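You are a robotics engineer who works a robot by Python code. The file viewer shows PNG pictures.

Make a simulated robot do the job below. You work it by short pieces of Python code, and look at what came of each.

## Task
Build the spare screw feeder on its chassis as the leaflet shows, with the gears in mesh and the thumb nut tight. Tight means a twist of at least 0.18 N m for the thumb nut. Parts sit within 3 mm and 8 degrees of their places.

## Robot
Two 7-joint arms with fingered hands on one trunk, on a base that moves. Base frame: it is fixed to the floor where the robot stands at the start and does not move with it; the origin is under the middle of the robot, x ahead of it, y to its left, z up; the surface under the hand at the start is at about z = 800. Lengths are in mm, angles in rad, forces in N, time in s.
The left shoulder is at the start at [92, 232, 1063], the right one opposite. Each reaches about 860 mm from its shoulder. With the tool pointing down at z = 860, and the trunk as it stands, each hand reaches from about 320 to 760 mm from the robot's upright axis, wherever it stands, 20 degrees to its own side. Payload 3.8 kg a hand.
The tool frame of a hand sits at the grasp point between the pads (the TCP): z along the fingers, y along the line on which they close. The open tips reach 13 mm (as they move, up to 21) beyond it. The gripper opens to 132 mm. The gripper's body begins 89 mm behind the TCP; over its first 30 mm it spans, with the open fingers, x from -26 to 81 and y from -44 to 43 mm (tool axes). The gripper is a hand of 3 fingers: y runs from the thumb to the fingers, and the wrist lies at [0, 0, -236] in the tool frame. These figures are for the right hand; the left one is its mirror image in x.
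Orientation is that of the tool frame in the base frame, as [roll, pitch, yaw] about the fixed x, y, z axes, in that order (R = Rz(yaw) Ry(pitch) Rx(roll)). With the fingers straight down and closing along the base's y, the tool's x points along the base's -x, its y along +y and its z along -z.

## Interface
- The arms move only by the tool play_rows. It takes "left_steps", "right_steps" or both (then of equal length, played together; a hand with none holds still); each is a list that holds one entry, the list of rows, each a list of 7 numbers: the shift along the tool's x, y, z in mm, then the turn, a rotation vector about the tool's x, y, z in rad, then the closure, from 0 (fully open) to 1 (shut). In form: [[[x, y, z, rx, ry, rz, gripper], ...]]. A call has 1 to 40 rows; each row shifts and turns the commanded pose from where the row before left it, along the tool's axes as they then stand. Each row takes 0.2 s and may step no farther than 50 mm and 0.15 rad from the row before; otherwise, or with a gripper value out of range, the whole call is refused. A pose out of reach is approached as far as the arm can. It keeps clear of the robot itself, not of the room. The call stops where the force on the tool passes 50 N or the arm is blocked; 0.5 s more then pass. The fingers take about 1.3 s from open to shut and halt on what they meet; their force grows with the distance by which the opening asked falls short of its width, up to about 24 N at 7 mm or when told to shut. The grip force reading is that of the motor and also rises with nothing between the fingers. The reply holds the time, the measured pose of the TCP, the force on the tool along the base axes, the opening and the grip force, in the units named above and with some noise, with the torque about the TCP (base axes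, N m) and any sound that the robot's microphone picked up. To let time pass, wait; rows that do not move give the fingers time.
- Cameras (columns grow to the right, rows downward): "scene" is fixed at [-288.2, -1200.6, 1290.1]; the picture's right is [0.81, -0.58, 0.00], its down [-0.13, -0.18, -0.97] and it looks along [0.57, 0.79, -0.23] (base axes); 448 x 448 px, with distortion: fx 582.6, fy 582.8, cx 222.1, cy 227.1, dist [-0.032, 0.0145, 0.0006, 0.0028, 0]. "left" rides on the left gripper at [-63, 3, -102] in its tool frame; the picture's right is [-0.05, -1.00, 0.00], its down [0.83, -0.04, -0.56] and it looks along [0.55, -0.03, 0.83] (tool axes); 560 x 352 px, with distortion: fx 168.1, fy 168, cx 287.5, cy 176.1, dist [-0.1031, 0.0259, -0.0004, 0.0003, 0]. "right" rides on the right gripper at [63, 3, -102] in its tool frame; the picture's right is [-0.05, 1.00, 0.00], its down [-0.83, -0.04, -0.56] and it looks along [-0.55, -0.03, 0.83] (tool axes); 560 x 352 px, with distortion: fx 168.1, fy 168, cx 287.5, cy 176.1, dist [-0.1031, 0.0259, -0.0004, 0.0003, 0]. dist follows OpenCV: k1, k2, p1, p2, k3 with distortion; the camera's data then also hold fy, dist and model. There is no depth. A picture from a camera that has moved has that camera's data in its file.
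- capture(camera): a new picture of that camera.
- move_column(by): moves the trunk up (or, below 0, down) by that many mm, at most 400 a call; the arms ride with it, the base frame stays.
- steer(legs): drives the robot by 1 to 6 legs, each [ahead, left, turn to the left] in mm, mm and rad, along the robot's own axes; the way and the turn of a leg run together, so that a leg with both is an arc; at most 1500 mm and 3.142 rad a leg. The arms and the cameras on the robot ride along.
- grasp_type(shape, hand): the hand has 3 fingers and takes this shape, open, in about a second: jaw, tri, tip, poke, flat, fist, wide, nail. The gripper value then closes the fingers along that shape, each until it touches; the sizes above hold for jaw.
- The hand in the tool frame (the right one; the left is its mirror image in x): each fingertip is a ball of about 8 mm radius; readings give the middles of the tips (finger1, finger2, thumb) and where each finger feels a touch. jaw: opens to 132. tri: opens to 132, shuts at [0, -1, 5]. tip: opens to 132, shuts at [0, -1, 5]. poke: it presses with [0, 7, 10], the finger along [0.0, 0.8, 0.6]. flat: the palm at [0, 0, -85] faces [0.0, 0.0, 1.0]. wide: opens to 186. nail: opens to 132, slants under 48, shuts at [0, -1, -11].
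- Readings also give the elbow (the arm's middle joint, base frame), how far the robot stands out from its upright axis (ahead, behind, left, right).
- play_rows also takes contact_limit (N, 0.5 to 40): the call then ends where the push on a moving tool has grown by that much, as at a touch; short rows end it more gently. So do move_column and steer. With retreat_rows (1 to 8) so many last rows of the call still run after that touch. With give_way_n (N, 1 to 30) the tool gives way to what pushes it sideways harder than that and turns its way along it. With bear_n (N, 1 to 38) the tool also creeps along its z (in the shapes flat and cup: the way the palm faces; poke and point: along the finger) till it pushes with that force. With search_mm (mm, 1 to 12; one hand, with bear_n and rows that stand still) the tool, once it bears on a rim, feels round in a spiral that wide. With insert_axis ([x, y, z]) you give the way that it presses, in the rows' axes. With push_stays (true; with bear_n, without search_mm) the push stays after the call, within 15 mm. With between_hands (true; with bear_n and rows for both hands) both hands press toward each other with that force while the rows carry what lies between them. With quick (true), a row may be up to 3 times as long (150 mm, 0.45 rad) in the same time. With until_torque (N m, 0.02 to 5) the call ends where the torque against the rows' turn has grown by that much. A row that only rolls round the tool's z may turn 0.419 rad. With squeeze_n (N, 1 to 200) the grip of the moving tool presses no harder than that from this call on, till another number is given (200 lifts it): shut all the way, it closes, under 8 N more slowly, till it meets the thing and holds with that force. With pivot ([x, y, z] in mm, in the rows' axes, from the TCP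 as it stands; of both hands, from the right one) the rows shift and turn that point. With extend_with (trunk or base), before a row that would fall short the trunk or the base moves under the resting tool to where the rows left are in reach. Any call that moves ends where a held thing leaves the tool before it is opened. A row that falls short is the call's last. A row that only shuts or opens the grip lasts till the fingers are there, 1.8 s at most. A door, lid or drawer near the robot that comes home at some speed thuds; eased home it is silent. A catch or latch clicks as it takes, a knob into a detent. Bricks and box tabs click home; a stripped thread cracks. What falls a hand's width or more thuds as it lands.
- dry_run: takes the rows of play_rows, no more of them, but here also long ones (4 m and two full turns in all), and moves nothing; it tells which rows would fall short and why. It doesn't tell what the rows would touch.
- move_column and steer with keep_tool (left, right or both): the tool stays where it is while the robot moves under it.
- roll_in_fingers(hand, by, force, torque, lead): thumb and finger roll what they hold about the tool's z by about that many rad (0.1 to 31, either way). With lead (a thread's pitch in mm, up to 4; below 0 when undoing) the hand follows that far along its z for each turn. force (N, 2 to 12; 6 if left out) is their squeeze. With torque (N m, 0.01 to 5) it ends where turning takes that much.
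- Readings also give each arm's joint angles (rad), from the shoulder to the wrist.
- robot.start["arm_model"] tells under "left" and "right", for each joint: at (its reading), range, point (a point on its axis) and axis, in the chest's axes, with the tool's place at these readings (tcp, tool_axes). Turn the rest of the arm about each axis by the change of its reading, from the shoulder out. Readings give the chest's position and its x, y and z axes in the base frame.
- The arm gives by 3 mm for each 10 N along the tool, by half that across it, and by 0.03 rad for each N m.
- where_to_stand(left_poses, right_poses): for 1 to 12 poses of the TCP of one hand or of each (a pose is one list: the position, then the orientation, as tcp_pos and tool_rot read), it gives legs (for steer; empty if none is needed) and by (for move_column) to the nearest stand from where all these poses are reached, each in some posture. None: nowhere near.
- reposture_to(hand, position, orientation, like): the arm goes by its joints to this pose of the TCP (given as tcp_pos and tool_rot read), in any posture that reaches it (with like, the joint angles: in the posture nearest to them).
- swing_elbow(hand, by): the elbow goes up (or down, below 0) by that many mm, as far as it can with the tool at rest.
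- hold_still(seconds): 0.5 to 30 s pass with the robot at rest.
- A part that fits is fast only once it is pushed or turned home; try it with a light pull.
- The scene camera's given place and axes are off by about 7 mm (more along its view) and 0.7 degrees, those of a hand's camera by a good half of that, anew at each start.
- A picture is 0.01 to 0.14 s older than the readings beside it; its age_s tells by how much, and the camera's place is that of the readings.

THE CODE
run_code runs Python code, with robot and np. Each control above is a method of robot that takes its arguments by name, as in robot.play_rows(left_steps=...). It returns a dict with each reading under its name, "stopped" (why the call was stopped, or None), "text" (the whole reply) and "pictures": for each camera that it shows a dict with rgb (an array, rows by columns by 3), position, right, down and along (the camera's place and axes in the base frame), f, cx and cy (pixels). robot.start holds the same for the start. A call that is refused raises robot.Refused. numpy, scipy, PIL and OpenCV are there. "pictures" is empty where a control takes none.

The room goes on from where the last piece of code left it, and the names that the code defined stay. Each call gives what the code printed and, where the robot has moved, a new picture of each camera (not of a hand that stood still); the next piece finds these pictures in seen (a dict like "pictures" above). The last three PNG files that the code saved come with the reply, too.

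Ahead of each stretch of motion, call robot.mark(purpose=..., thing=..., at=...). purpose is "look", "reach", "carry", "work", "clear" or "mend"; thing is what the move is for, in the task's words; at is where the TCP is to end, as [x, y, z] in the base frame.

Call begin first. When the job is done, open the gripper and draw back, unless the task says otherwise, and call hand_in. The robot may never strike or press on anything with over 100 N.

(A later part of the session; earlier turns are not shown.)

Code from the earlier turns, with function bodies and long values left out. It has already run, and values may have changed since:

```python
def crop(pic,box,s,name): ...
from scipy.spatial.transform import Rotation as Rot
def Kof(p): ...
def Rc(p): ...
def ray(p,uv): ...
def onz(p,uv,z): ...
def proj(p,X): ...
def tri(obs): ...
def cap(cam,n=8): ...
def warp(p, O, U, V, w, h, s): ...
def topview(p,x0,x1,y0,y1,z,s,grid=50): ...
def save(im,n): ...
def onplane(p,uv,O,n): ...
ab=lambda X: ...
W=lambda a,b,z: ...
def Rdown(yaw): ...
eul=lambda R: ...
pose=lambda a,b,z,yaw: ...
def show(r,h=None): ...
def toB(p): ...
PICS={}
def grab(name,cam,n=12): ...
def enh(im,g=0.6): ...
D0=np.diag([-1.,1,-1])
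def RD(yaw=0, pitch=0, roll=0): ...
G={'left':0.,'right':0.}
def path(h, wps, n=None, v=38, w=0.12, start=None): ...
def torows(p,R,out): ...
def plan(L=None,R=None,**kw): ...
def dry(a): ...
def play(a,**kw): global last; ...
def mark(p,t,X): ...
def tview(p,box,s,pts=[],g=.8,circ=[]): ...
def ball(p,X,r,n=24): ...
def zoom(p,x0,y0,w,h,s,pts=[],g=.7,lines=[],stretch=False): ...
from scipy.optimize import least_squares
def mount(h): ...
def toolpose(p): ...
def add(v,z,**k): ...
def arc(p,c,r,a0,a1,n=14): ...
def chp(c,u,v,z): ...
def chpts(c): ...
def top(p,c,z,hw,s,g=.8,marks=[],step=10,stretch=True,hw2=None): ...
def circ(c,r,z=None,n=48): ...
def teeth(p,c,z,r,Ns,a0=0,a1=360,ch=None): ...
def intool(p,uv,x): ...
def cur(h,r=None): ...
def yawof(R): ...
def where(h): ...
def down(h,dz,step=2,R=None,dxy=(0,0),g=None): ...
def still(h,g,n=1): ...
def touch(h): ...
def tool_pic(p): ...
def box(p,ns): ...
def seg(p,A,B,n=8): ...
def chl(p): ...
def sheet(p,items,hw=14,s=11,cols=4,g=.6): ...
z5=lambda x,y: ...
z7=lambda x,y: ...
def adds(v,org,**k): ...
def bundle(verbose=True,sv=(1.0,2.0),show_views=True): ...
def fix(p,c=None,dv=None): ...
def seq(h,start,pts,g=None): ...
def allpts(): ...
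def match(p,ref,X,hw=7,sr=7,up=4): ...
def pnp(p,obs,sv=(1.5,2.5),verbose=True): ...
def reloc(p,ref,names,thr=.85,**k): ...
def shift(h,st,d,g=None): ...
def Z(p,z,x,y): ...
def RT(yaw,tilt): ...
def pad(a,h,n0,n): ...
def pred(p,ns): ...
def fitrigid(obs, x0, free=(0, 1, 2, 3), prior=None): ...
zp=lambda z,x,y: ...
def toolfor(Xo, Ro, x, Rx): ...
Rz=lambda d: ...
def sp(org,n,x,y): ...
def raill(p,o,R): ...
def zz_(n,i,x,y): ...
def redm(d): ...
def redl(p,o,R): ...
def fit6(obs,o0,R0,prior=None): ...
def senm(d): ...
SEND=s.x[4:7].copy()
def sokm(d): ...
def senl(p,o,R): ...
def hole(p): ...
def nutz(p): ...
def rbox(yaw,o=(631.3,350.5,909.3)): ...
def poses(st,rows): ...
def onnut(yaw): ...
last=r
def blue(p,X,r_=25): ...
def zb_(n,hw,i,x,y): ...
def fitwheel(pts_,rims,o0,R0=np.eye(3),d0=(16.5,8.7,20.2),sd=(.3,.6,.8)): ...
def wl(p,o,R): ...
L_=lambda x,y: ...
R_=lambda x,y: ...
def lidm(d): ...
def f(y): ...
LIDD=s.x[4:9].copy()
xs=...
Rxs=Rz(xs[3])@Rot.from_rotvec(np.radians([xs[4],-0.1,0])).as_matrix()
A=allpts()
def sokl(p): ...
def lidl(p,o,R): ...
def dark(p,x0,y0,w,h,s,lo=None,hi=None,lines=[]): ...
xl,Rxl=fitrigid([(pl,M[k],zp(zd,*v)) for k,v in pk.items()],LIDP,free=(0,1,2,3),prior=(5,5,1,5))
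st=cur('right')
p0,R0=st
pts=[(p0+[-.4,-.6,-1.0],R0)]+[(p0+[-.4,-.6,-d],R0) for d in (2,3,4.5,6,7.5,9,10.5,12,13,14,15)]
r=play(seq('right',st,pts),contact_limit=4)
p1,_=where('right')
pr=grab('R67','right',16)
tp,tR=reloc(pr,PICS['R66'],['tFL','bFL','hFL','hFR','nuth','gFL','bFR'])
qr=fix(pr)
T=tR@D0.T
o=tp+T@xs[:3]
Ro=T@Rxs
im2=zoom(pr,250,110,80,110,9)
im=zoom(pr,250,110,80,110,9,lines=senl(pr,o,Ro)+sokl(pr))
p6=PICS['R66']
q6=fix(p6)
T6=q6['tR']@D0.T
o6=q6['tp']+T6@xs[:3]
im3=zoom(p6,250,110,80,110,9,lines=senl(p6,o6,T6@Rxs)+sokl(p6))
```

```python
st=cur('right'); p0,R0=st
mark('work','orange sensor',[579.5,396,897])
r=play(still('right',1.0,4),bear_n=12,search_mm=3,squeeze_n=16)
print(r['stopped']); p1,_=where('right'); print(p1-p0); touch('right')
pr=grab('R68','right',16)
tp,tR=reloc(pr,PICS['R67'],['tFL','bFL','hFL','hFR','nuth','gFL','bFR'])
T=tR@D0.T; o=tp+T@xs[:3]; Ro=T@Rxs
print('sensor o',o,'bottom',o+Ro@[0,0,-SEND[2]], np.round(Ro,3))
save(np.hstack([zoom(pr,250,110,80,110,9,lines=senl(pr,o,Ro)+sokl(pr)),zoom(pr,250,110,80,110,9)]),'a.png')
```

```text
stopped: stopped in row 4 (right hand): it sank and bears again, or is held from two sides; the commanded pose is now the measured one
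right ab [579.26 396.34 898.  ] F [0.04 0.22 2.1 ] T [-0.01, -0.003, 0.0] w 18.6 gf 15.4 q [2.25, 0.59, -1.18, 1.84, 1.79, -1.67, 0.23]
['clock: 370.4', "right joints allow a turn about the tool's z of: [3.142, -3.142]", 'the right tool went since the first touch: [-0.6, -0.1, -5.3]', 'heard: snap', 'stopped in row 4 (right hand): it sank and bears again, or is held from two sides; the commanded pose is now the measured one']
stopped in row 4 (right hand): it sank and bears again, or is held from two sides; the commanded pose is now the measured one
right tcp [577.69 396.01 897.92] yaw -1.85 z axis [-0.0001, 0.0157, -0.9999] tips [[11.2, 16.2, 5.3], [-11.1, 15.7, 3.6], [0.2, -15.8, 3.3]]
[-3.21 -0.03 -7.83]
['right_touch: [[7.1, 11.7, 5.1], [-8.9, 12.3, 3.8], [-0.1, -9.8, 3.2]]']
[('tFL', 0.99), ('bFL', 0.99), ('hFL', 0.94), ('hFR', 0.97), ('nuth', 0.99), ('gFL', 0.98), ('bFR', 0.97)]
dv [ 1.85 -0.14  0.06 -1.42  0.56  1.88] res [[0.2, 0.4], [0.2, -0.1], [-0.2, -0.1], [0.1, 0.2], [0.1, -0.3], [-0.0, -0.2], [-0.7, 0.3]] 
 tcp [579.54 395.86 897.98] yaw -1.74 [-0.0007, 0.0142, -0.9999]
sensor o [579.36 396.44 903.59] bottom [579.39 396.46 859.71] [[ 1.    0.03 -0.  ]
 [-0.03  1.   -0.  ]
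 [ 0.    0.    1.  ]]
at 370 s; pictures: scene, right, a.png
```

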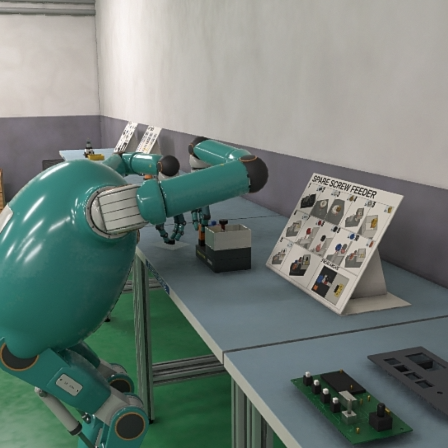

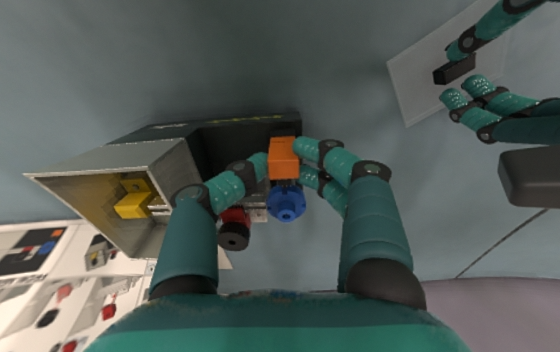

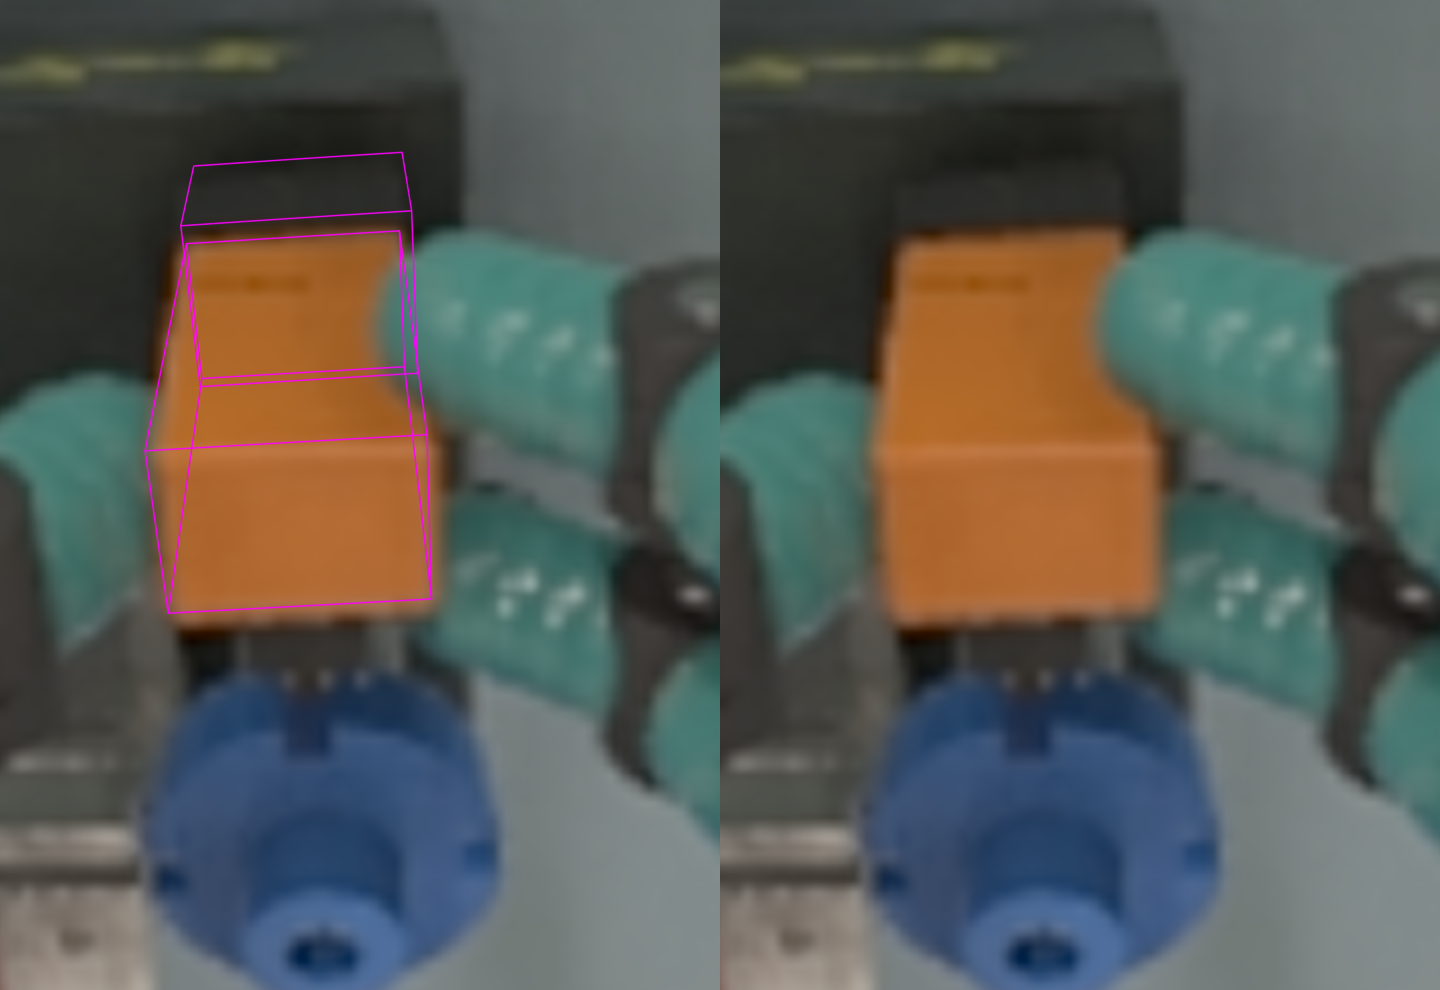

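```python
for k,p in PICS.items():
    if p.get('cam') in('left','right') and 'tcp' in p:
        t=p['tcp']
        if p['cam']=='right' and 180<t[1]<330 and t[0]<560: print(k,t.round(0),round(yawof(p['Rt']),1),p['Rt'][:,2].round(2))
        if p['cam']=='left' and 200<t[1]<330 and t[0]>560: print(k,t.round(0),round(yawof(p['Rt']),1),p['Rt'][:,2].round(2))
print({k:A[k] for k in A if not k.startswith('s_')})
```

```text
L9 [625. 267. 894.] 54.8 [ 0. -0. -1.]
L10 [627. 266. 882.] 52.4 [-0.01  0.   -1.  ]
L11 [626. 266. 862.] 52.5 [ 0. -0. -1.]
L17 [614. 268. 926.] -1.1 [ 0.26 -0.01 -0.97]
L18 [614. 270. 909.] -1.7 [ 0.25 -0.01 -0.97]
L22 [614. 249. 951.] -89.9 [-0.   -0.15 -0.99]
L23 [615. 251. 919.] -89.4 [ 0.   -0.15 -0.99]
L24 [612. 272. 963.] -85.2 [ 0.01 -0.09 -1.  ]
R59 [522. 262. 940.] -7.8 [ 0.  0. -1.]
R60 [523. 262. 940.] -7.9 [ 0.  0. -1.]
R61 [523. 262. 940.] -7.9 [ 0.  0. -1.]
R62 [523. 262. 940.] -7.9 [ 0.  0. -1.]
R63 [523. 262. 940.] -7.9 [ 0.  0. -1.]
R64 [523. 262. 940.] -7.9 [ 0.  0. -1.]
{'bFR': array([559.23, 227.39, 803.32]), 'tFR': array([559.23, 227.39, 838.87]), 'gFR': array([559.23, 227.39, 867.57]), 'pFR': array([607.69, 338.47, 887.44]), 'bFL': array([563.08, 415.68, 803.32]), 'tFL': array([563.08, 415.68, 838.87]), 'gFL': array([560.95, 311.46, 867.57]), 'pFL': array([608.45, 375.77, 887.44]), 'bBR': array([667.81, 225.17, 803.32]), 'tBR': array([667.81, 225.17, 838.87]), 'gBR': array([667.81, 225.17, 867.57]), 'pBR': array([641.76, 337.77, 887.44]), 'bBL': array([671.66, 413.46, 803.32]), 'tBL': array([671.66, 413.46, 838.87]), 'gBL': array([669.53, 309.24, 867.57]), 'pBL': array([642.53, 375.07, 887.44]), 'pin': array([626.74,  94.81, 817.95]), 'post': array([616.52, 395.94, 909.14]), 'red': array([585.05,  40.17, 813.9 ]), 'rh1': array([620.95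, -40.01, 806.49]), 'rh2': array([622.32, -56.87, 807.55]), 's1': array([587.31, 267.6 , 859.41]), 's2': array([625.85, 266.25, 859.41]), 'wh': array([783.47, 411.47, 817.14]), 'pin2': array([669.83, 166.23, 817.33]), 'dow': array([631.25, 368.6 , 893.74]), 'stud': array([630.98, 350.33, 919.02]), 'hBL': array([670.95, 310.22, 917.08]), 'hBR': array([668.12, 225.08, 918.22]), 'hFL': array([560.6 , 312.79, 917.77]), 'hFR': array([559.34, 227.44, 918.69]), 'hs1': array([622.12, 311.12, 917.3 ]), 'hs2': array([609.25, 311.66, 917.39]), 'railF2': array([608.2, 271.8, 901. ]), 'railF1': array([610. , 377.8, 901. ]), 'stud2': array([631.28, 350.38, 919.3 ]), 'lugBL': array([642.36, 376.47, 895.5 ]), 'redBLd': array([641.22, 360.65, 896.  ]), 'redBRd': array([641.62, 340.75, 896.  ]), 'sokF': array([579.28, 396.94, 868.5 ]), 'tip': array([616.98, 396.12, 908.53]), 'nuth': array([630.99, 350.19, 923.5 ]), 'r_tBL': array([672.34, 413.83, 838.9 ]), 'r_tFL': array([563.1 , 415.88, 838.9 ]), 'r_nuth': array([630.77, 350.5 , 923.5 ]), 'r_lugBL': array([642.3 , 375.92, 895.5 ]), 'r_railF1': array([610.56, 379.52, 901.  ]), 'r_sokF': array([578.9 , 396.67, 868.5 ])}
at 370 s; pictures: none, as the robot has not moved
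```

```python
ims=[]
for k in ['R59','L17','L47','L56']:
    p=PICS[k]; print(k,p['tcp'].round(0),round(yawof(p['Rt']),1))
    ims.append(zoom(p,0,0,560,352,1.4))
save(np.vstack([np.hstack(ims[:2]),np.hstack(ims[2:])]),'a.png')
print([k for k in PICS if not k.startswith(('L','R'))])
```

```text
R59 [522. 262. 940.] -7.8
L17 [614. 268. 926.] -1.1
L47 [618. 348. 947.] -0.0
L56 [630. 348. 928.] -0.1
['S1', 'S3', 'S4', 'S5', 'S6', 'S7', 'S8', 'S9', 'S10', 'S11']
at 370 s; pictures: a.png
```

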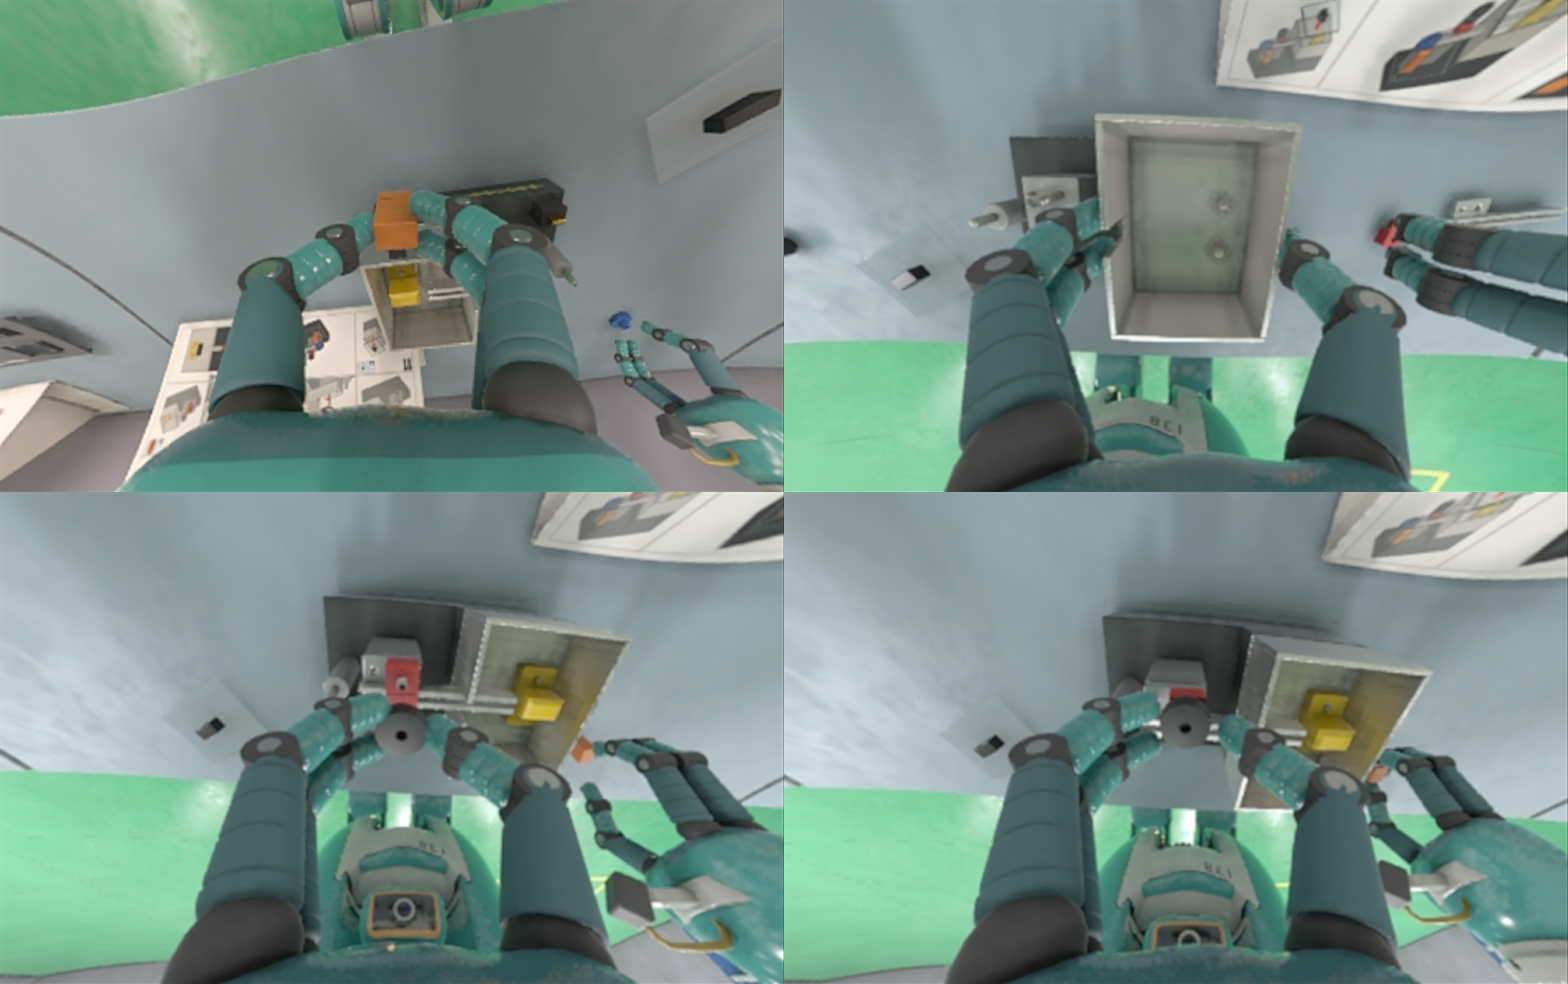

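```python
mark('clear','orange sensor',[500,260,932])
st=cur('right'); st=(tp,tR) if np.linalg.norm(st[0]-tp)<4 else st
G['right']=0.75
rows=path('right',[(st[0]+[-.5,0,18],st[1],.75),(st[0]+[-12,-3,38],st[1],.75),([530,355,942],RD(0),.65),([500,260,932],RD(0),.4)],start=st,v=32)
a={'right':[[0,0,0,0,0,0,.75]]+rows}
for p_,R_,g_ in poses(st,a['right']): print(p_.round(0),round(g_,2))
r=dry(a)
G['right']=1.0
if 'short' not in r['text'] or 'no row' in r['text'].lower() or 'all' in r['text'].lower():
    r=play(a); print(r['stopped']); where('right')
```

```text
[580. 396. 898.] 0.75
[579. 396. 913.] 0.75
[568. 393. 936.] 0.75
[546. 376. 941.] 0.7
[528. 350. 942.] 0.64
[515. 325. 941.] 0.56
[505. 296. 938.] 0.49
[501. 273. 935.] 0.43
[500. 260. 932.] 0.4
dry: 9 rows; every row is in reach
right fingertips at the last pose, as now bent (base frame): [[545.0, 135.0, 926.0], [568.0, 128.0, 927.0], [548.0, 101.0, 928.0]]
stopped: None
right ab [498.7  262.02 930.7 ] F [ 0.66 -0.13  0.4 ] T [-0.005, 0.019, 0.02] w 77.7 gf 0.0 q [2.22, 0.97, -0.98, 2.34, 2.04, -1.71, 0.37]
['clock: 373.5', "right joints allow a turn about the tool's z of: [2.793, -3.491]"]
None
right tcp [498.76 261.26 931.22] yaw 0.20 z axis [-0.0012, 0.0013, -1.0] tips [[12.4, 47.3, 5.4], [-12.0, 46.4, 5.5], [0.2, -48.6, 4.4]]
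at 374 s; pictures: scene, right
```

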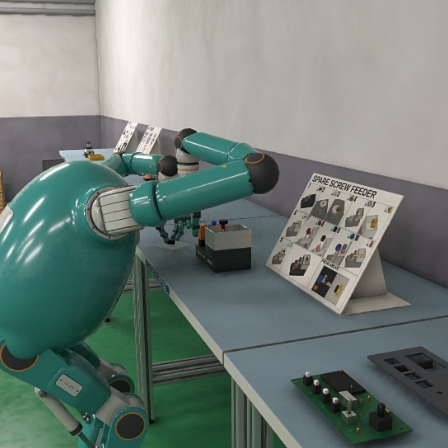

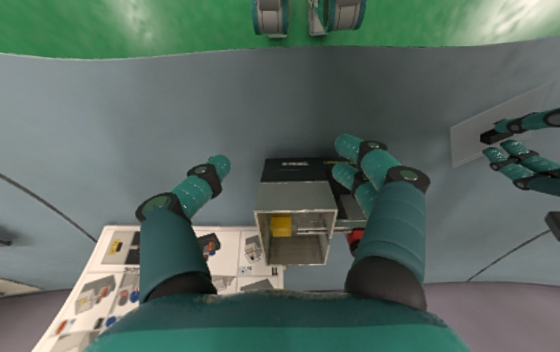

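```python
pl=grab('L73','left',16); pr=grab('R69','right',16)
where('left'); touch('left')
Rl=Rz(xl[3]) if Rz(90)[0,0]<.01 and abs(Rz(90)[1,0]-1)<1e-6 else Rz(np.radians(xl[3]))
print(Rl, lidm(LIDD))
save(np.hstack([zoom(pl,190,60,200,200,4,lines=lidl(pl,xl[:3],Rl)),zoom(PICS['L72'],190,60,200,200,4,lines=lidl(PICS['L72'],xl[:3],Rl))]),'a.png')
save(zoom(pr,440,80,120,120,8),'b.png')
print(PICS['L72']['tp'],pl['tp'],PICS['L72'].get('dv'))
```

```text
left tcp [529.45 579.58 827.04] yaw -60.03 z axis [0.0034, -0.0027, -1.0] tips [[-12.2, 19.2, 5.8], [11.9, 20.4, 4.2], [0.2, -20.9, 4.1]]
[]
[[ 0.49  0.87  0.  ]
 [-0.87  0.49 -0.  ]
 [-0.    0.    1.  ]] {'P1': (np.float64(54.54831408883416), np.float64(41.84015761251168), 0), 'b1': (np.float64(13.980306668740157), np.float64(7.0), 0), 't1': (np.float64(13.980306668740157), np.float64(7.0), np.float64(14.878178448241409)), 'P2': (np.float64(54.54831408883416), np.float64(-41.84015761251168), 0), 'b2': (np.float64(13.980306668740157), np.float64(-7.0), 0), 't2': (np.float64(13.980306668740157), np.float64(-7.0), np.float64(14.878178448241409)), 'P3': (np.float64(-54.54831408883416), np.float64(-41.84015761251168), 0), 'b3': (np.float64(-13.980306668740157), np.float64(-7.0), 0), 't3': (np.float64(-13.980306668740157), np.float64(-7.0), np.float64(14.878178448241409)), 'P4': (np.float64(-54.54831408883416), np.float64(41.84015761251168), 0), 'b4': (np.float64(-13.980306668740157), np.float64(7.0), 0), 't4': (np.float64(-13.980306668740157), np.float64(7.0), np.float64(14.878178448241409))}
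[529.6  579.51 827.03] [529.45 579.58 827.04] None
at 374 s; pictures: a.png, b.png
```

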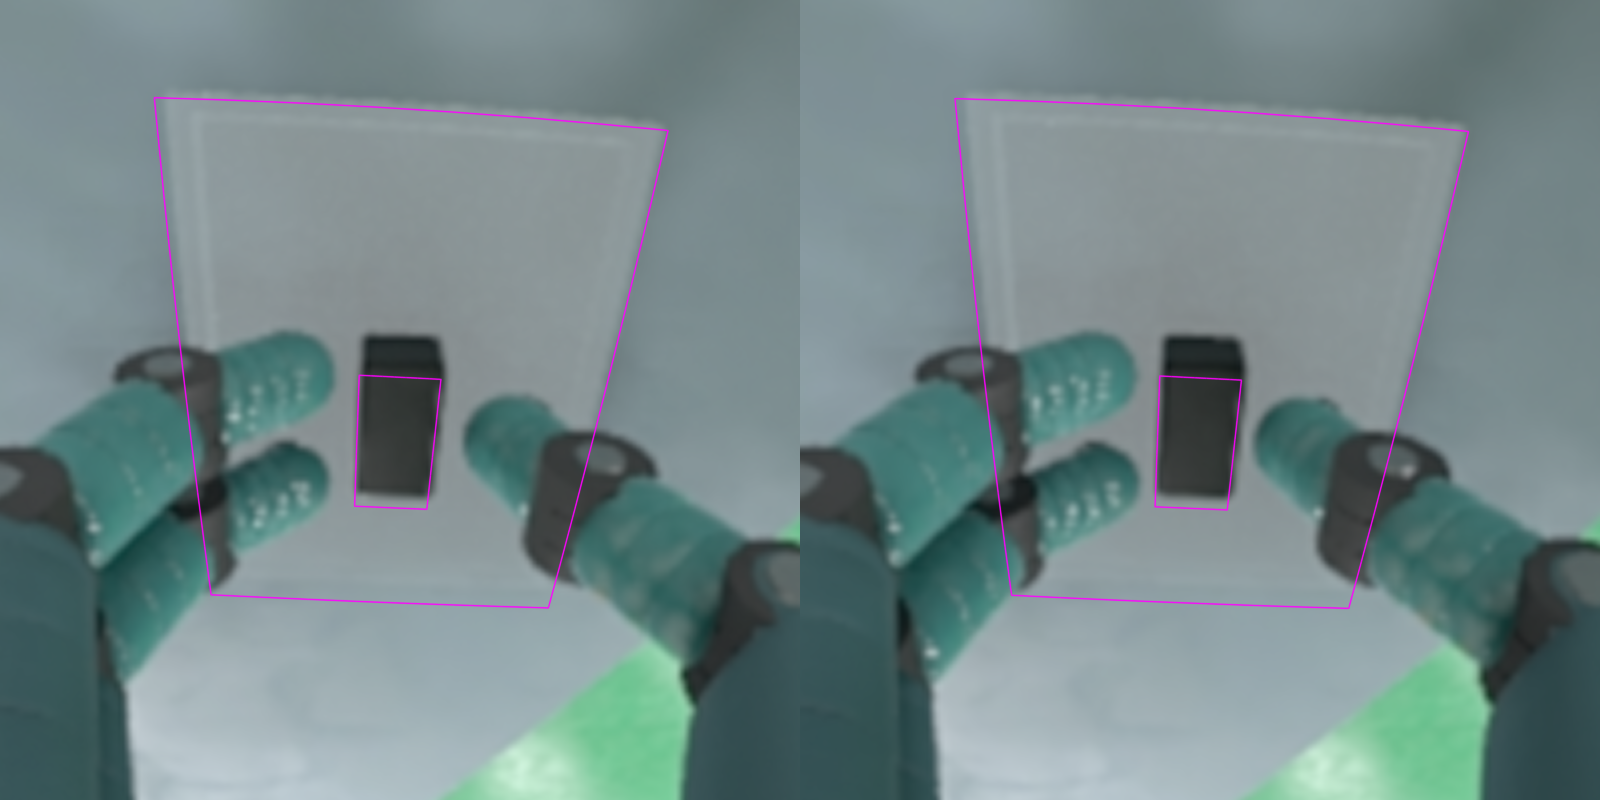

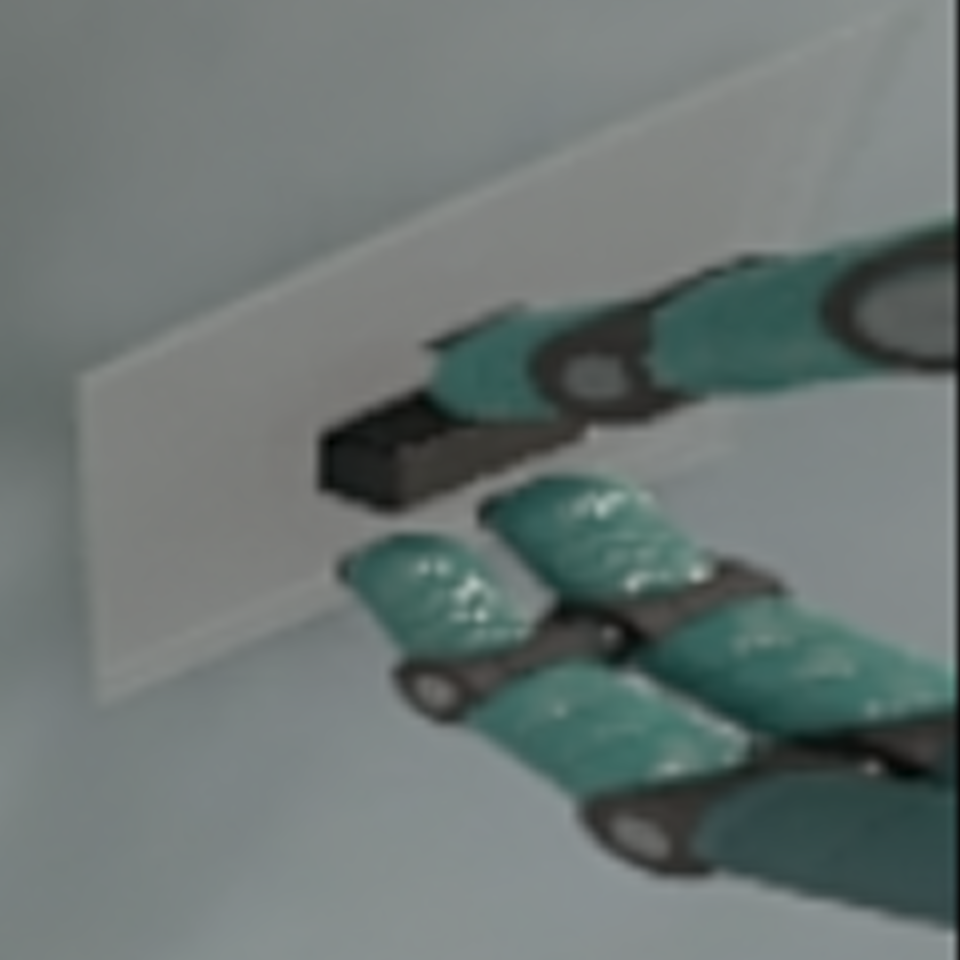

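```python
st=cur('left'); p0,R0=st
mark('reach','clear lid',[529.5,580,823])
pts=[(p0+[0,0,-d],R0) for d in (1,2,3,4,5,6,7,8,9)]
a=seq('left',st,pts); a['left'].append([0,0,-1.5,0,0,0,G['left']])
r=play(a,contact_limit=1.5,retreat_rows=1)
print(r['stopped']); p1,_=where('left'); print(p1-p0); touch('left')
pl=grab('L74','left',16)
save(zoom(pl,190,60,200,200,5,lines=lidl(pl,xl[:3],Rl)),'a.png')
```

```text
stopped: stopped in row 10 (left hand): the force on the tool changed by as much as was asked; the commanded pose now lies on the row's line, as far along as the tool got
left ab [529.71 578.52 820.4 ] F [ 0.08 -1.02  0.5 ] T [-0.025, 0.014, 0.03] w 24.2 gf 0.0 q [1.32, 1.53, -0.5, 2.51, -1.39, 1.69, -1.28]
['clock: 376.1', "left joints allow a turn about the tool's z of: [1.745, -4.189]", "stopped in row 10 (left hand): the force on the tool changed by as much as was asked; the commanded pose now lies on the row's line, as far along as the tool got"]
stopped in row 10 (left hand): the force on the tool changed by as much as was asked; the commanded pose now lies on the row's line, as far along as the tool got
left tcp [529.89 579.41 818.98] yaw -60.13 z axis [0.0034, -0.0038, -1.0] tips [[-12.2, 19.2, 5.8], [11.9, 20.4, 4.2], [0.2, -20.9, 4.1]]
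[ 0.43 -0.16 -8.06]
['left_touch: [-, -, [1.7, -22.7, 14.7]]']
at 376 s; pictures: scene, left, a.png
```

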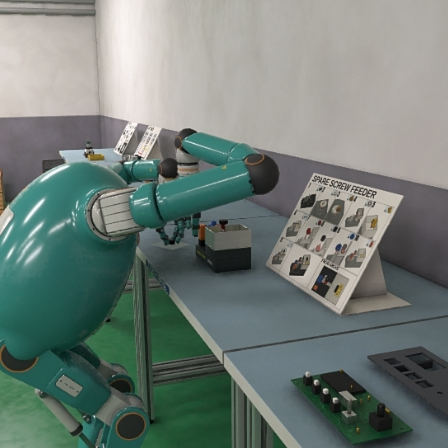

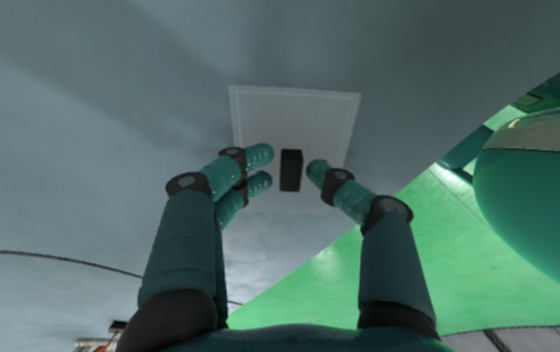

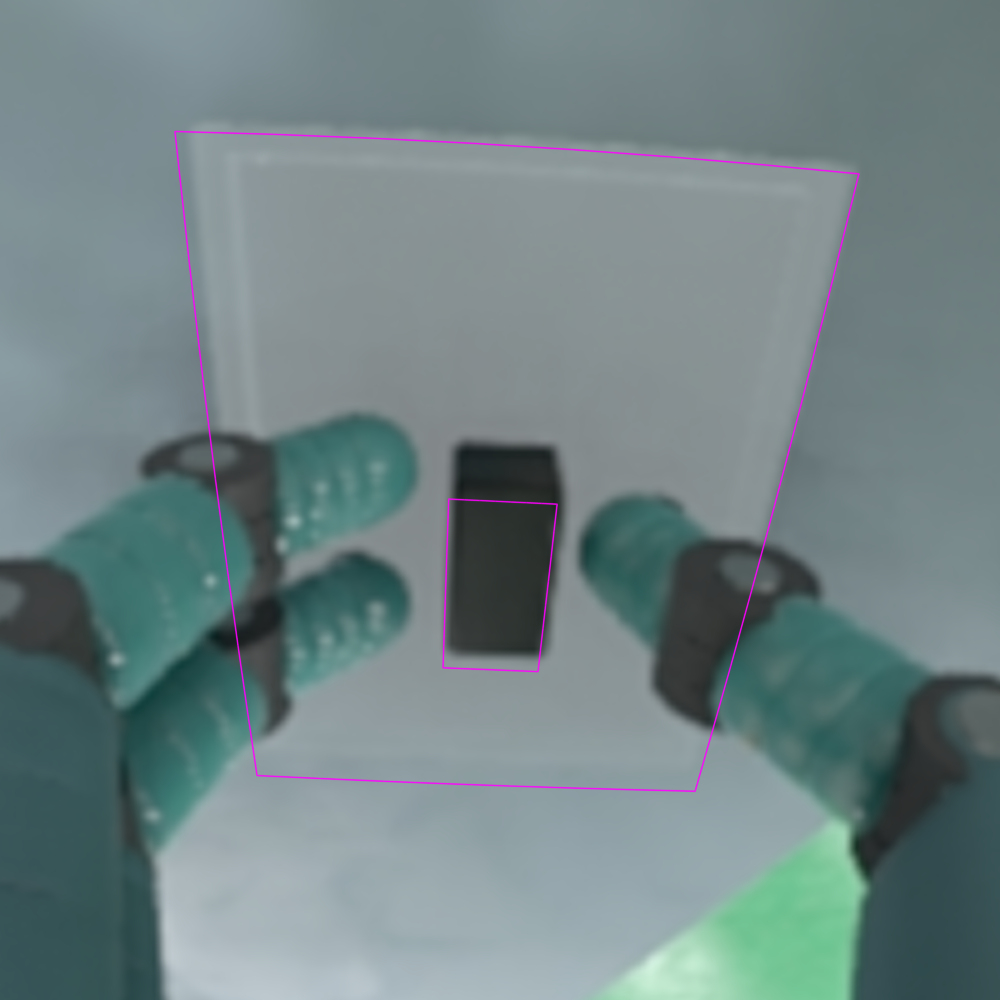

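```python
mark('reach','clear lid',[529,579,821.5])
r=play({'left':[[0,-1.0,-2.0,0,0,0,.82]]}); touch('left')
free='left_touch' not in last['text'] or '[-, -, -]' in last['text']
print(free)
if free:
    r=play(still('left',1.0,1),squeeze_n=7); touch('left'); where('left')
pl=grab('L75','left',16)
save(zoom(pl,190,60,200,200,5,lines=lidl(pl,xl[:3],Rl)),'a.png')
```

```text
stopped: None
left ab [529.45 578.35 822.7 ] F [-0.02  0.82 -1.2 ] T [0.014, 0.025, 0.01] w 24.1 gf 0.1 q [1.28, 1.5, -0.42, 2.51, -1.38, 1.74, -1.27]
['clock: 376.8', "left joints allow a turn about the tool's z of: [1.745, -4.189]"]
[]
True
stopped: None
left ab [529.6  578.18 822.5 ] F [ 0.1   0.03 -0.3 ] T [0.019, 0.005, 0.0] w 12.6 gf 7.1 q [1.28, 1.5, -0.42, 2.51, -1.38, 1.74, -1.27]
['clock: 377.9', "left joints allow a turn about the tool's z of: [1.745, -4.189]"]
['left_touch: [[-10.8, 8.2, 4.7], [12.1, 9.8, 5.0], [-0.3, -7.3, 3.9]]']
left tcp [528.94 579.8  821.2 ] yaw -60.11 z axis [0.0013, -0.003, -1.0] tips [[-12.8, 15.3, 5.1], [11.3, 15.4, 4.7], [-0.2, -14.1, 4.4]]
at 378 s; pictures: scene, left, a.png
```

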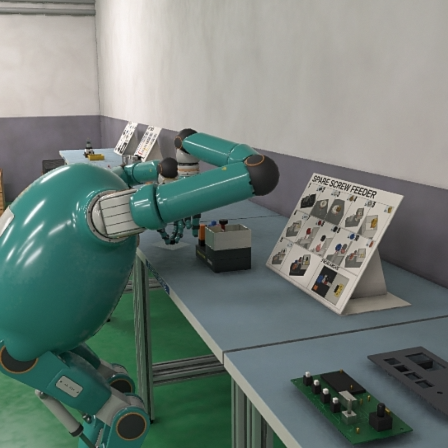

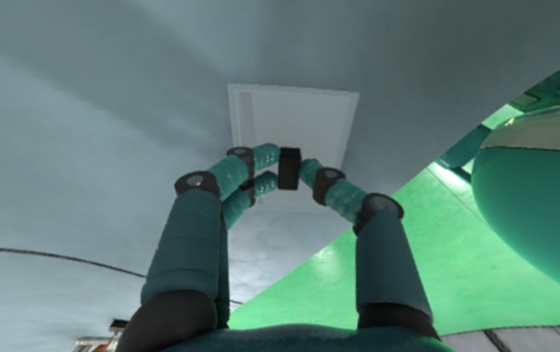

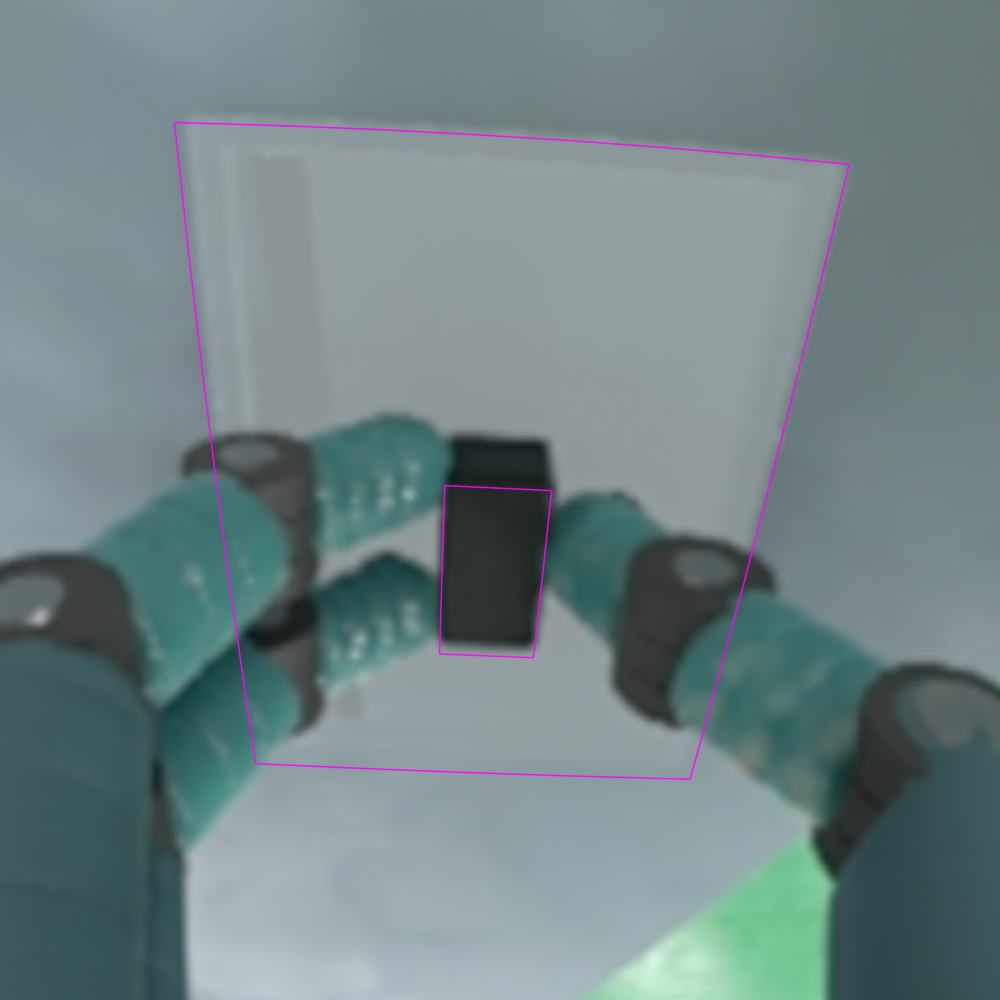

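```python
st=cur('left'); p0,R0=st
mark('carry','clear lid',p0+[0,0,30])
pts=[(p0+[0,0,d],R0) for d in (0,3,10,20,30)]
r=play(seq('left',st,pts),squeeze_n=12); print(r['stopped']); touch('left'); where('left')
pl=grab('L76','left',24)
save(np.hstack([zoom(PICS['L75'],215,70,160,160,5,stretch=True),zoom(pl,215,70,160,160,5,stretch=True)]),'a.png')
```

```text
stopped: None
left ab [528.12 577.56 851.6 ] F [-0.13 -0.66 -0.8 ] T [-0.003, 0.01, 0.0] w 11.5 gf 11.7 q [1.37, 1.51, -0.39, 2.49, -1.28, 1.8, -1.25]
['clock: 379.3', "left joints allow a turn about the tool's z of: [1.745, -4.189]"]
None
['left_touch: [[-10.5, 8.4, 4.9], [12.0, 9.3, 4.4], [0.1, -6.3, 4.6]]']
left tcp [528.79 579.84 852.07] yaw -60.02 z axis [0.0027, -0.0025, -1.0] tips [[-11.9, 14.6, 4.5], [11.3, 15.4, 4.7], [0.3, -13.3, 3.3]]
at 379 s; pictures: scene, left, a.png
```

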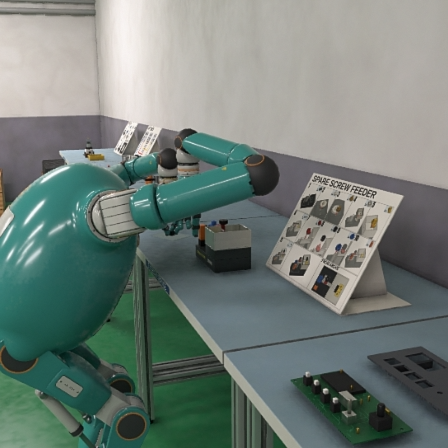

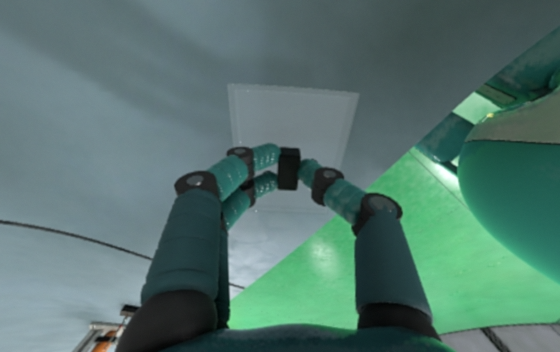

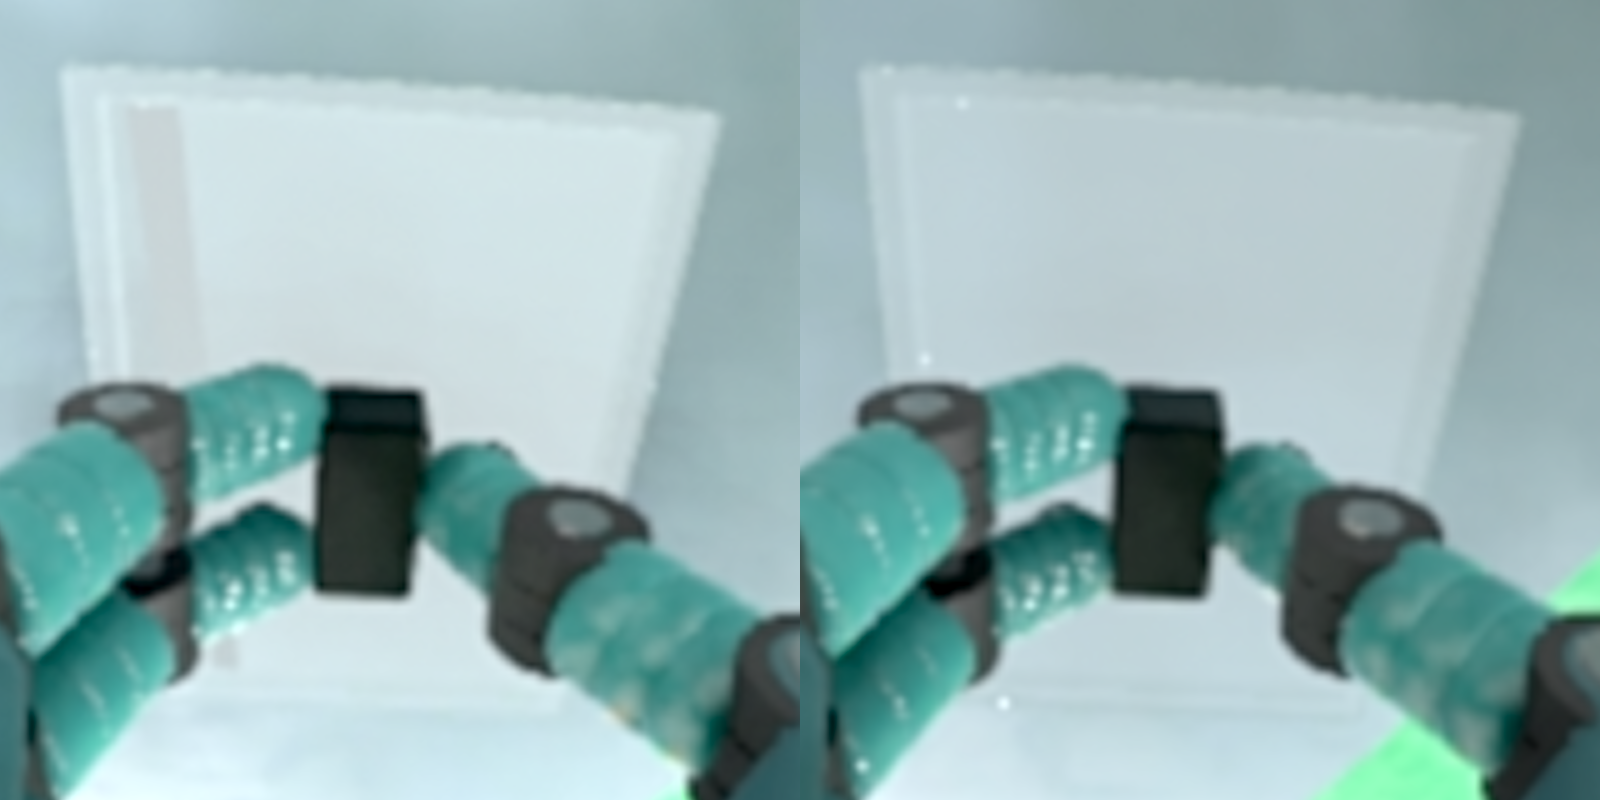

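```python
ql=fix(pl); tpl,tRl=ql['tp'],ql['tR']; Tl=tRl@D0.T
uv=lambda x,y:np.array([215+(x-800)/5,70+y/5])
ob={'P1':uv(860,66),'P2':uv(1521,116),'P3':uv(1362,713),'t1':uv(1118,428),'t2':uv(1226,433),'t3':uv(1206,600),'t4':uv(1114,596),'b2':uv(1220,391)}
def mk(x):
    D=[x[6],x[7],x[8],x[9],x[10]]; M=lidm(D); R=Rot.from_rotvec(np.radians(x[3:6])).as_matrix(); return M,R
def f(x):
    M,R=mk(x); r=[]
    for k,u in ob.items(): r+=list((proj(ql,tpl+Tl@(x[:3]+R@np.array(M[k])))-u).ravel()/.4)
    r+=[(x[2]+17)/.7,x[3]/.7,x[4]/.7,(x[9]-7)/.4]
    return r
s=least_squares(f,[0,0,-17,0,0,0,54.5,42,14,7,14]); print(s.x.round(2),np.round(s.fun*.4,1))
xh=s.x[:6].copy(); LIDD2=s.x[6:].copy(); Rxh=mk(s.x)[1]
hc=np.mean([A[k] for k in('hBL','hBR','hFL','hFR')],0); print(hc)
d=(A['hBL']+A['hBR']-A['hFL']-A['hFR']); print('yaw',np.degrees(np.arctan2(d[1],d[0])))
# hopper rim from the right camera now
tp,tR=reloc(pr,PICS['R59'],['hFR','hBR','hBL','bFR','tFR','gFR'],thr=.8)
Z0=[A[k] for k in('hBL','hBR','hFR','hFL','hBL')]
save(zoom(pr,240,145,120,130,8,lines=[seg(pr,Z0[i],Z0[i+1]) for i in range(4)]),'a.png')
```

```text
[ -1.23   0.03 -16.97  -0.28  -0.38  -0.92  54.9   42.38  14.08   7.15  16.07] [-0.2  0.4  0.  -0.  -0.4  0.7  0.4  0.2  0.1  0.4  0.2 -0.2 -0.1 -0.3 -0.1 -1.1  0.  -0.2 -0.2  0.1]
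[614.75 268.88 917.94]
yaw -1.2888787922927176
[('hFR', 0.36), ('hBR', 0.92), ('hBL', 0.26), ('bFR', 0.42), ('tFR', 0.29), ('gFR', 0.31)]
dv [ 0.26  0.88  0.19  0.01 -0.1   0.43] res [[0.1, 0.0]] 
 tcp [499.02 262.14 931.41] yaw 0.22 [-0.0011, 0.0013, -1.0]
at 379 s; pictures: a.png
```

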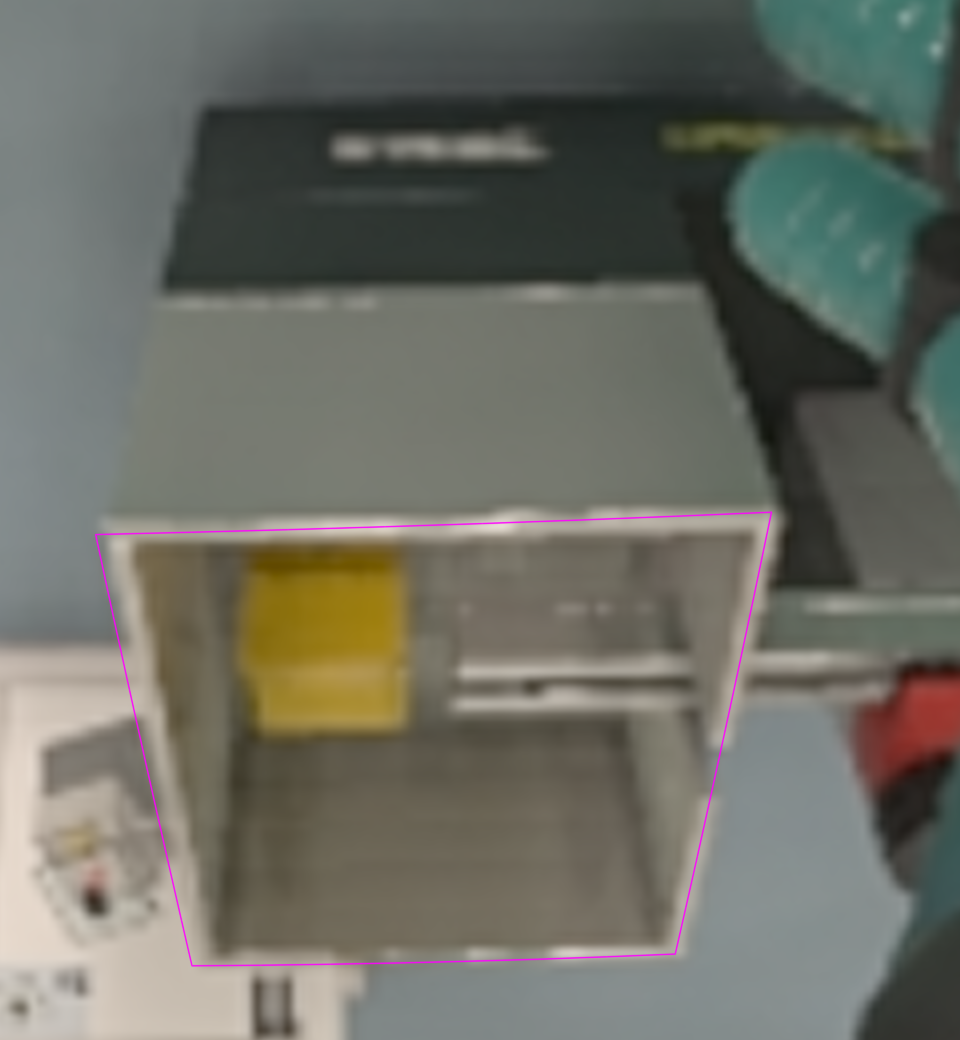

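```python
HC=np.array([614.5,268.5,918.0]); HY=-1.25
Pt,Rt_=toolfor(HC+[0,0,12],Rz(HY),xh,Rxh); print(Pt,yawof(Rt_),Rt_[:,2])
st=cur('left')
wps=[([545,568,905],RD(-48)),([585,505,958],RD(-26)),([610,400,966],RD(-6)),([615,305,962],Rt_),(Pt,Rt_)]
a={'left':path('left',wps,start=st,v=36,w=.11)}
for p_,R_,g_ in poses(st,a['left']): print(p_.round(0),round(yawof(R_)),round(g_,2))
r=dry(a)
if 'every row is in reach' in r['text']:
    mark('carry','clear lid',Pt); r=play(a); print(r['stopped']); where('left'); touch('left')
    pl=grab('L77','left',24); pr=grab('R70','right',24)
    save(zoom(pl,205,60,180,180,6),'a.png'); save(zoom(pr,240,165,120,130,8),'b.png')
```

```text
[615.84 268.38 946.96] -0.3349433779790007 [-0.01  0.   -1.  ]
[533. 578. 868.] -57 1.0
[540. 573. 892.] -52 1.0
[549. 564. 913.] -45 1.0
[561. 549. 932.] -39 1.0
[573. 530. 948.] -33 1.0
[584. 508. 957.] -27 1.0
[593. 481. 961.] -21 1.0
[602. 448. 964.] -14 1.0
[609. 412. 966.] -8 1.0
[612. 377. 966.] -5 1.0
[614. 341. 965.] -3 1.0
[615. 306. 962.] 0 1.0
[616. 281. 954.] 0 1.0
[616. 268. 947.] 0 1.0
dry: 14 rows; every row is in reach
left fingertips at the last pose, as now bent (base frame): [[680.0, 100.0, 941.0], [658.0, 108.0, 942.0], [661.0, 78.0, 942.0]]
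stopped: None
left ab [615.42 265.85 946.9 ] F [ 0.23 -0.45 -0.2 ] T [0.023, 0.027, -0.01] w 11.6 gf 11.7 q [2.38, 0.59, -1.23, 1.63, -1.25, 1.71, 0.02]
['clock: 382.6', "left joints allow a turn about the tool's z of: [2.967, -3.316]"]
None
left tcp [614.72 267.5  946.97] yaw -0.53 z axis [-0.0028, 0.0057, -1.0] tips [[-11.9, 14.6, 4.5], [11.3, 15.4, 4.7], [0.3, -13.3, 3.3]]
['left_touch: [[-10.8, 9.2, 5.0], [12.1, 9.1, 4.9], [-0.2, -6.6, 3.6]]']
at 383 s; pictures: scene, left, a.png, b.png
```

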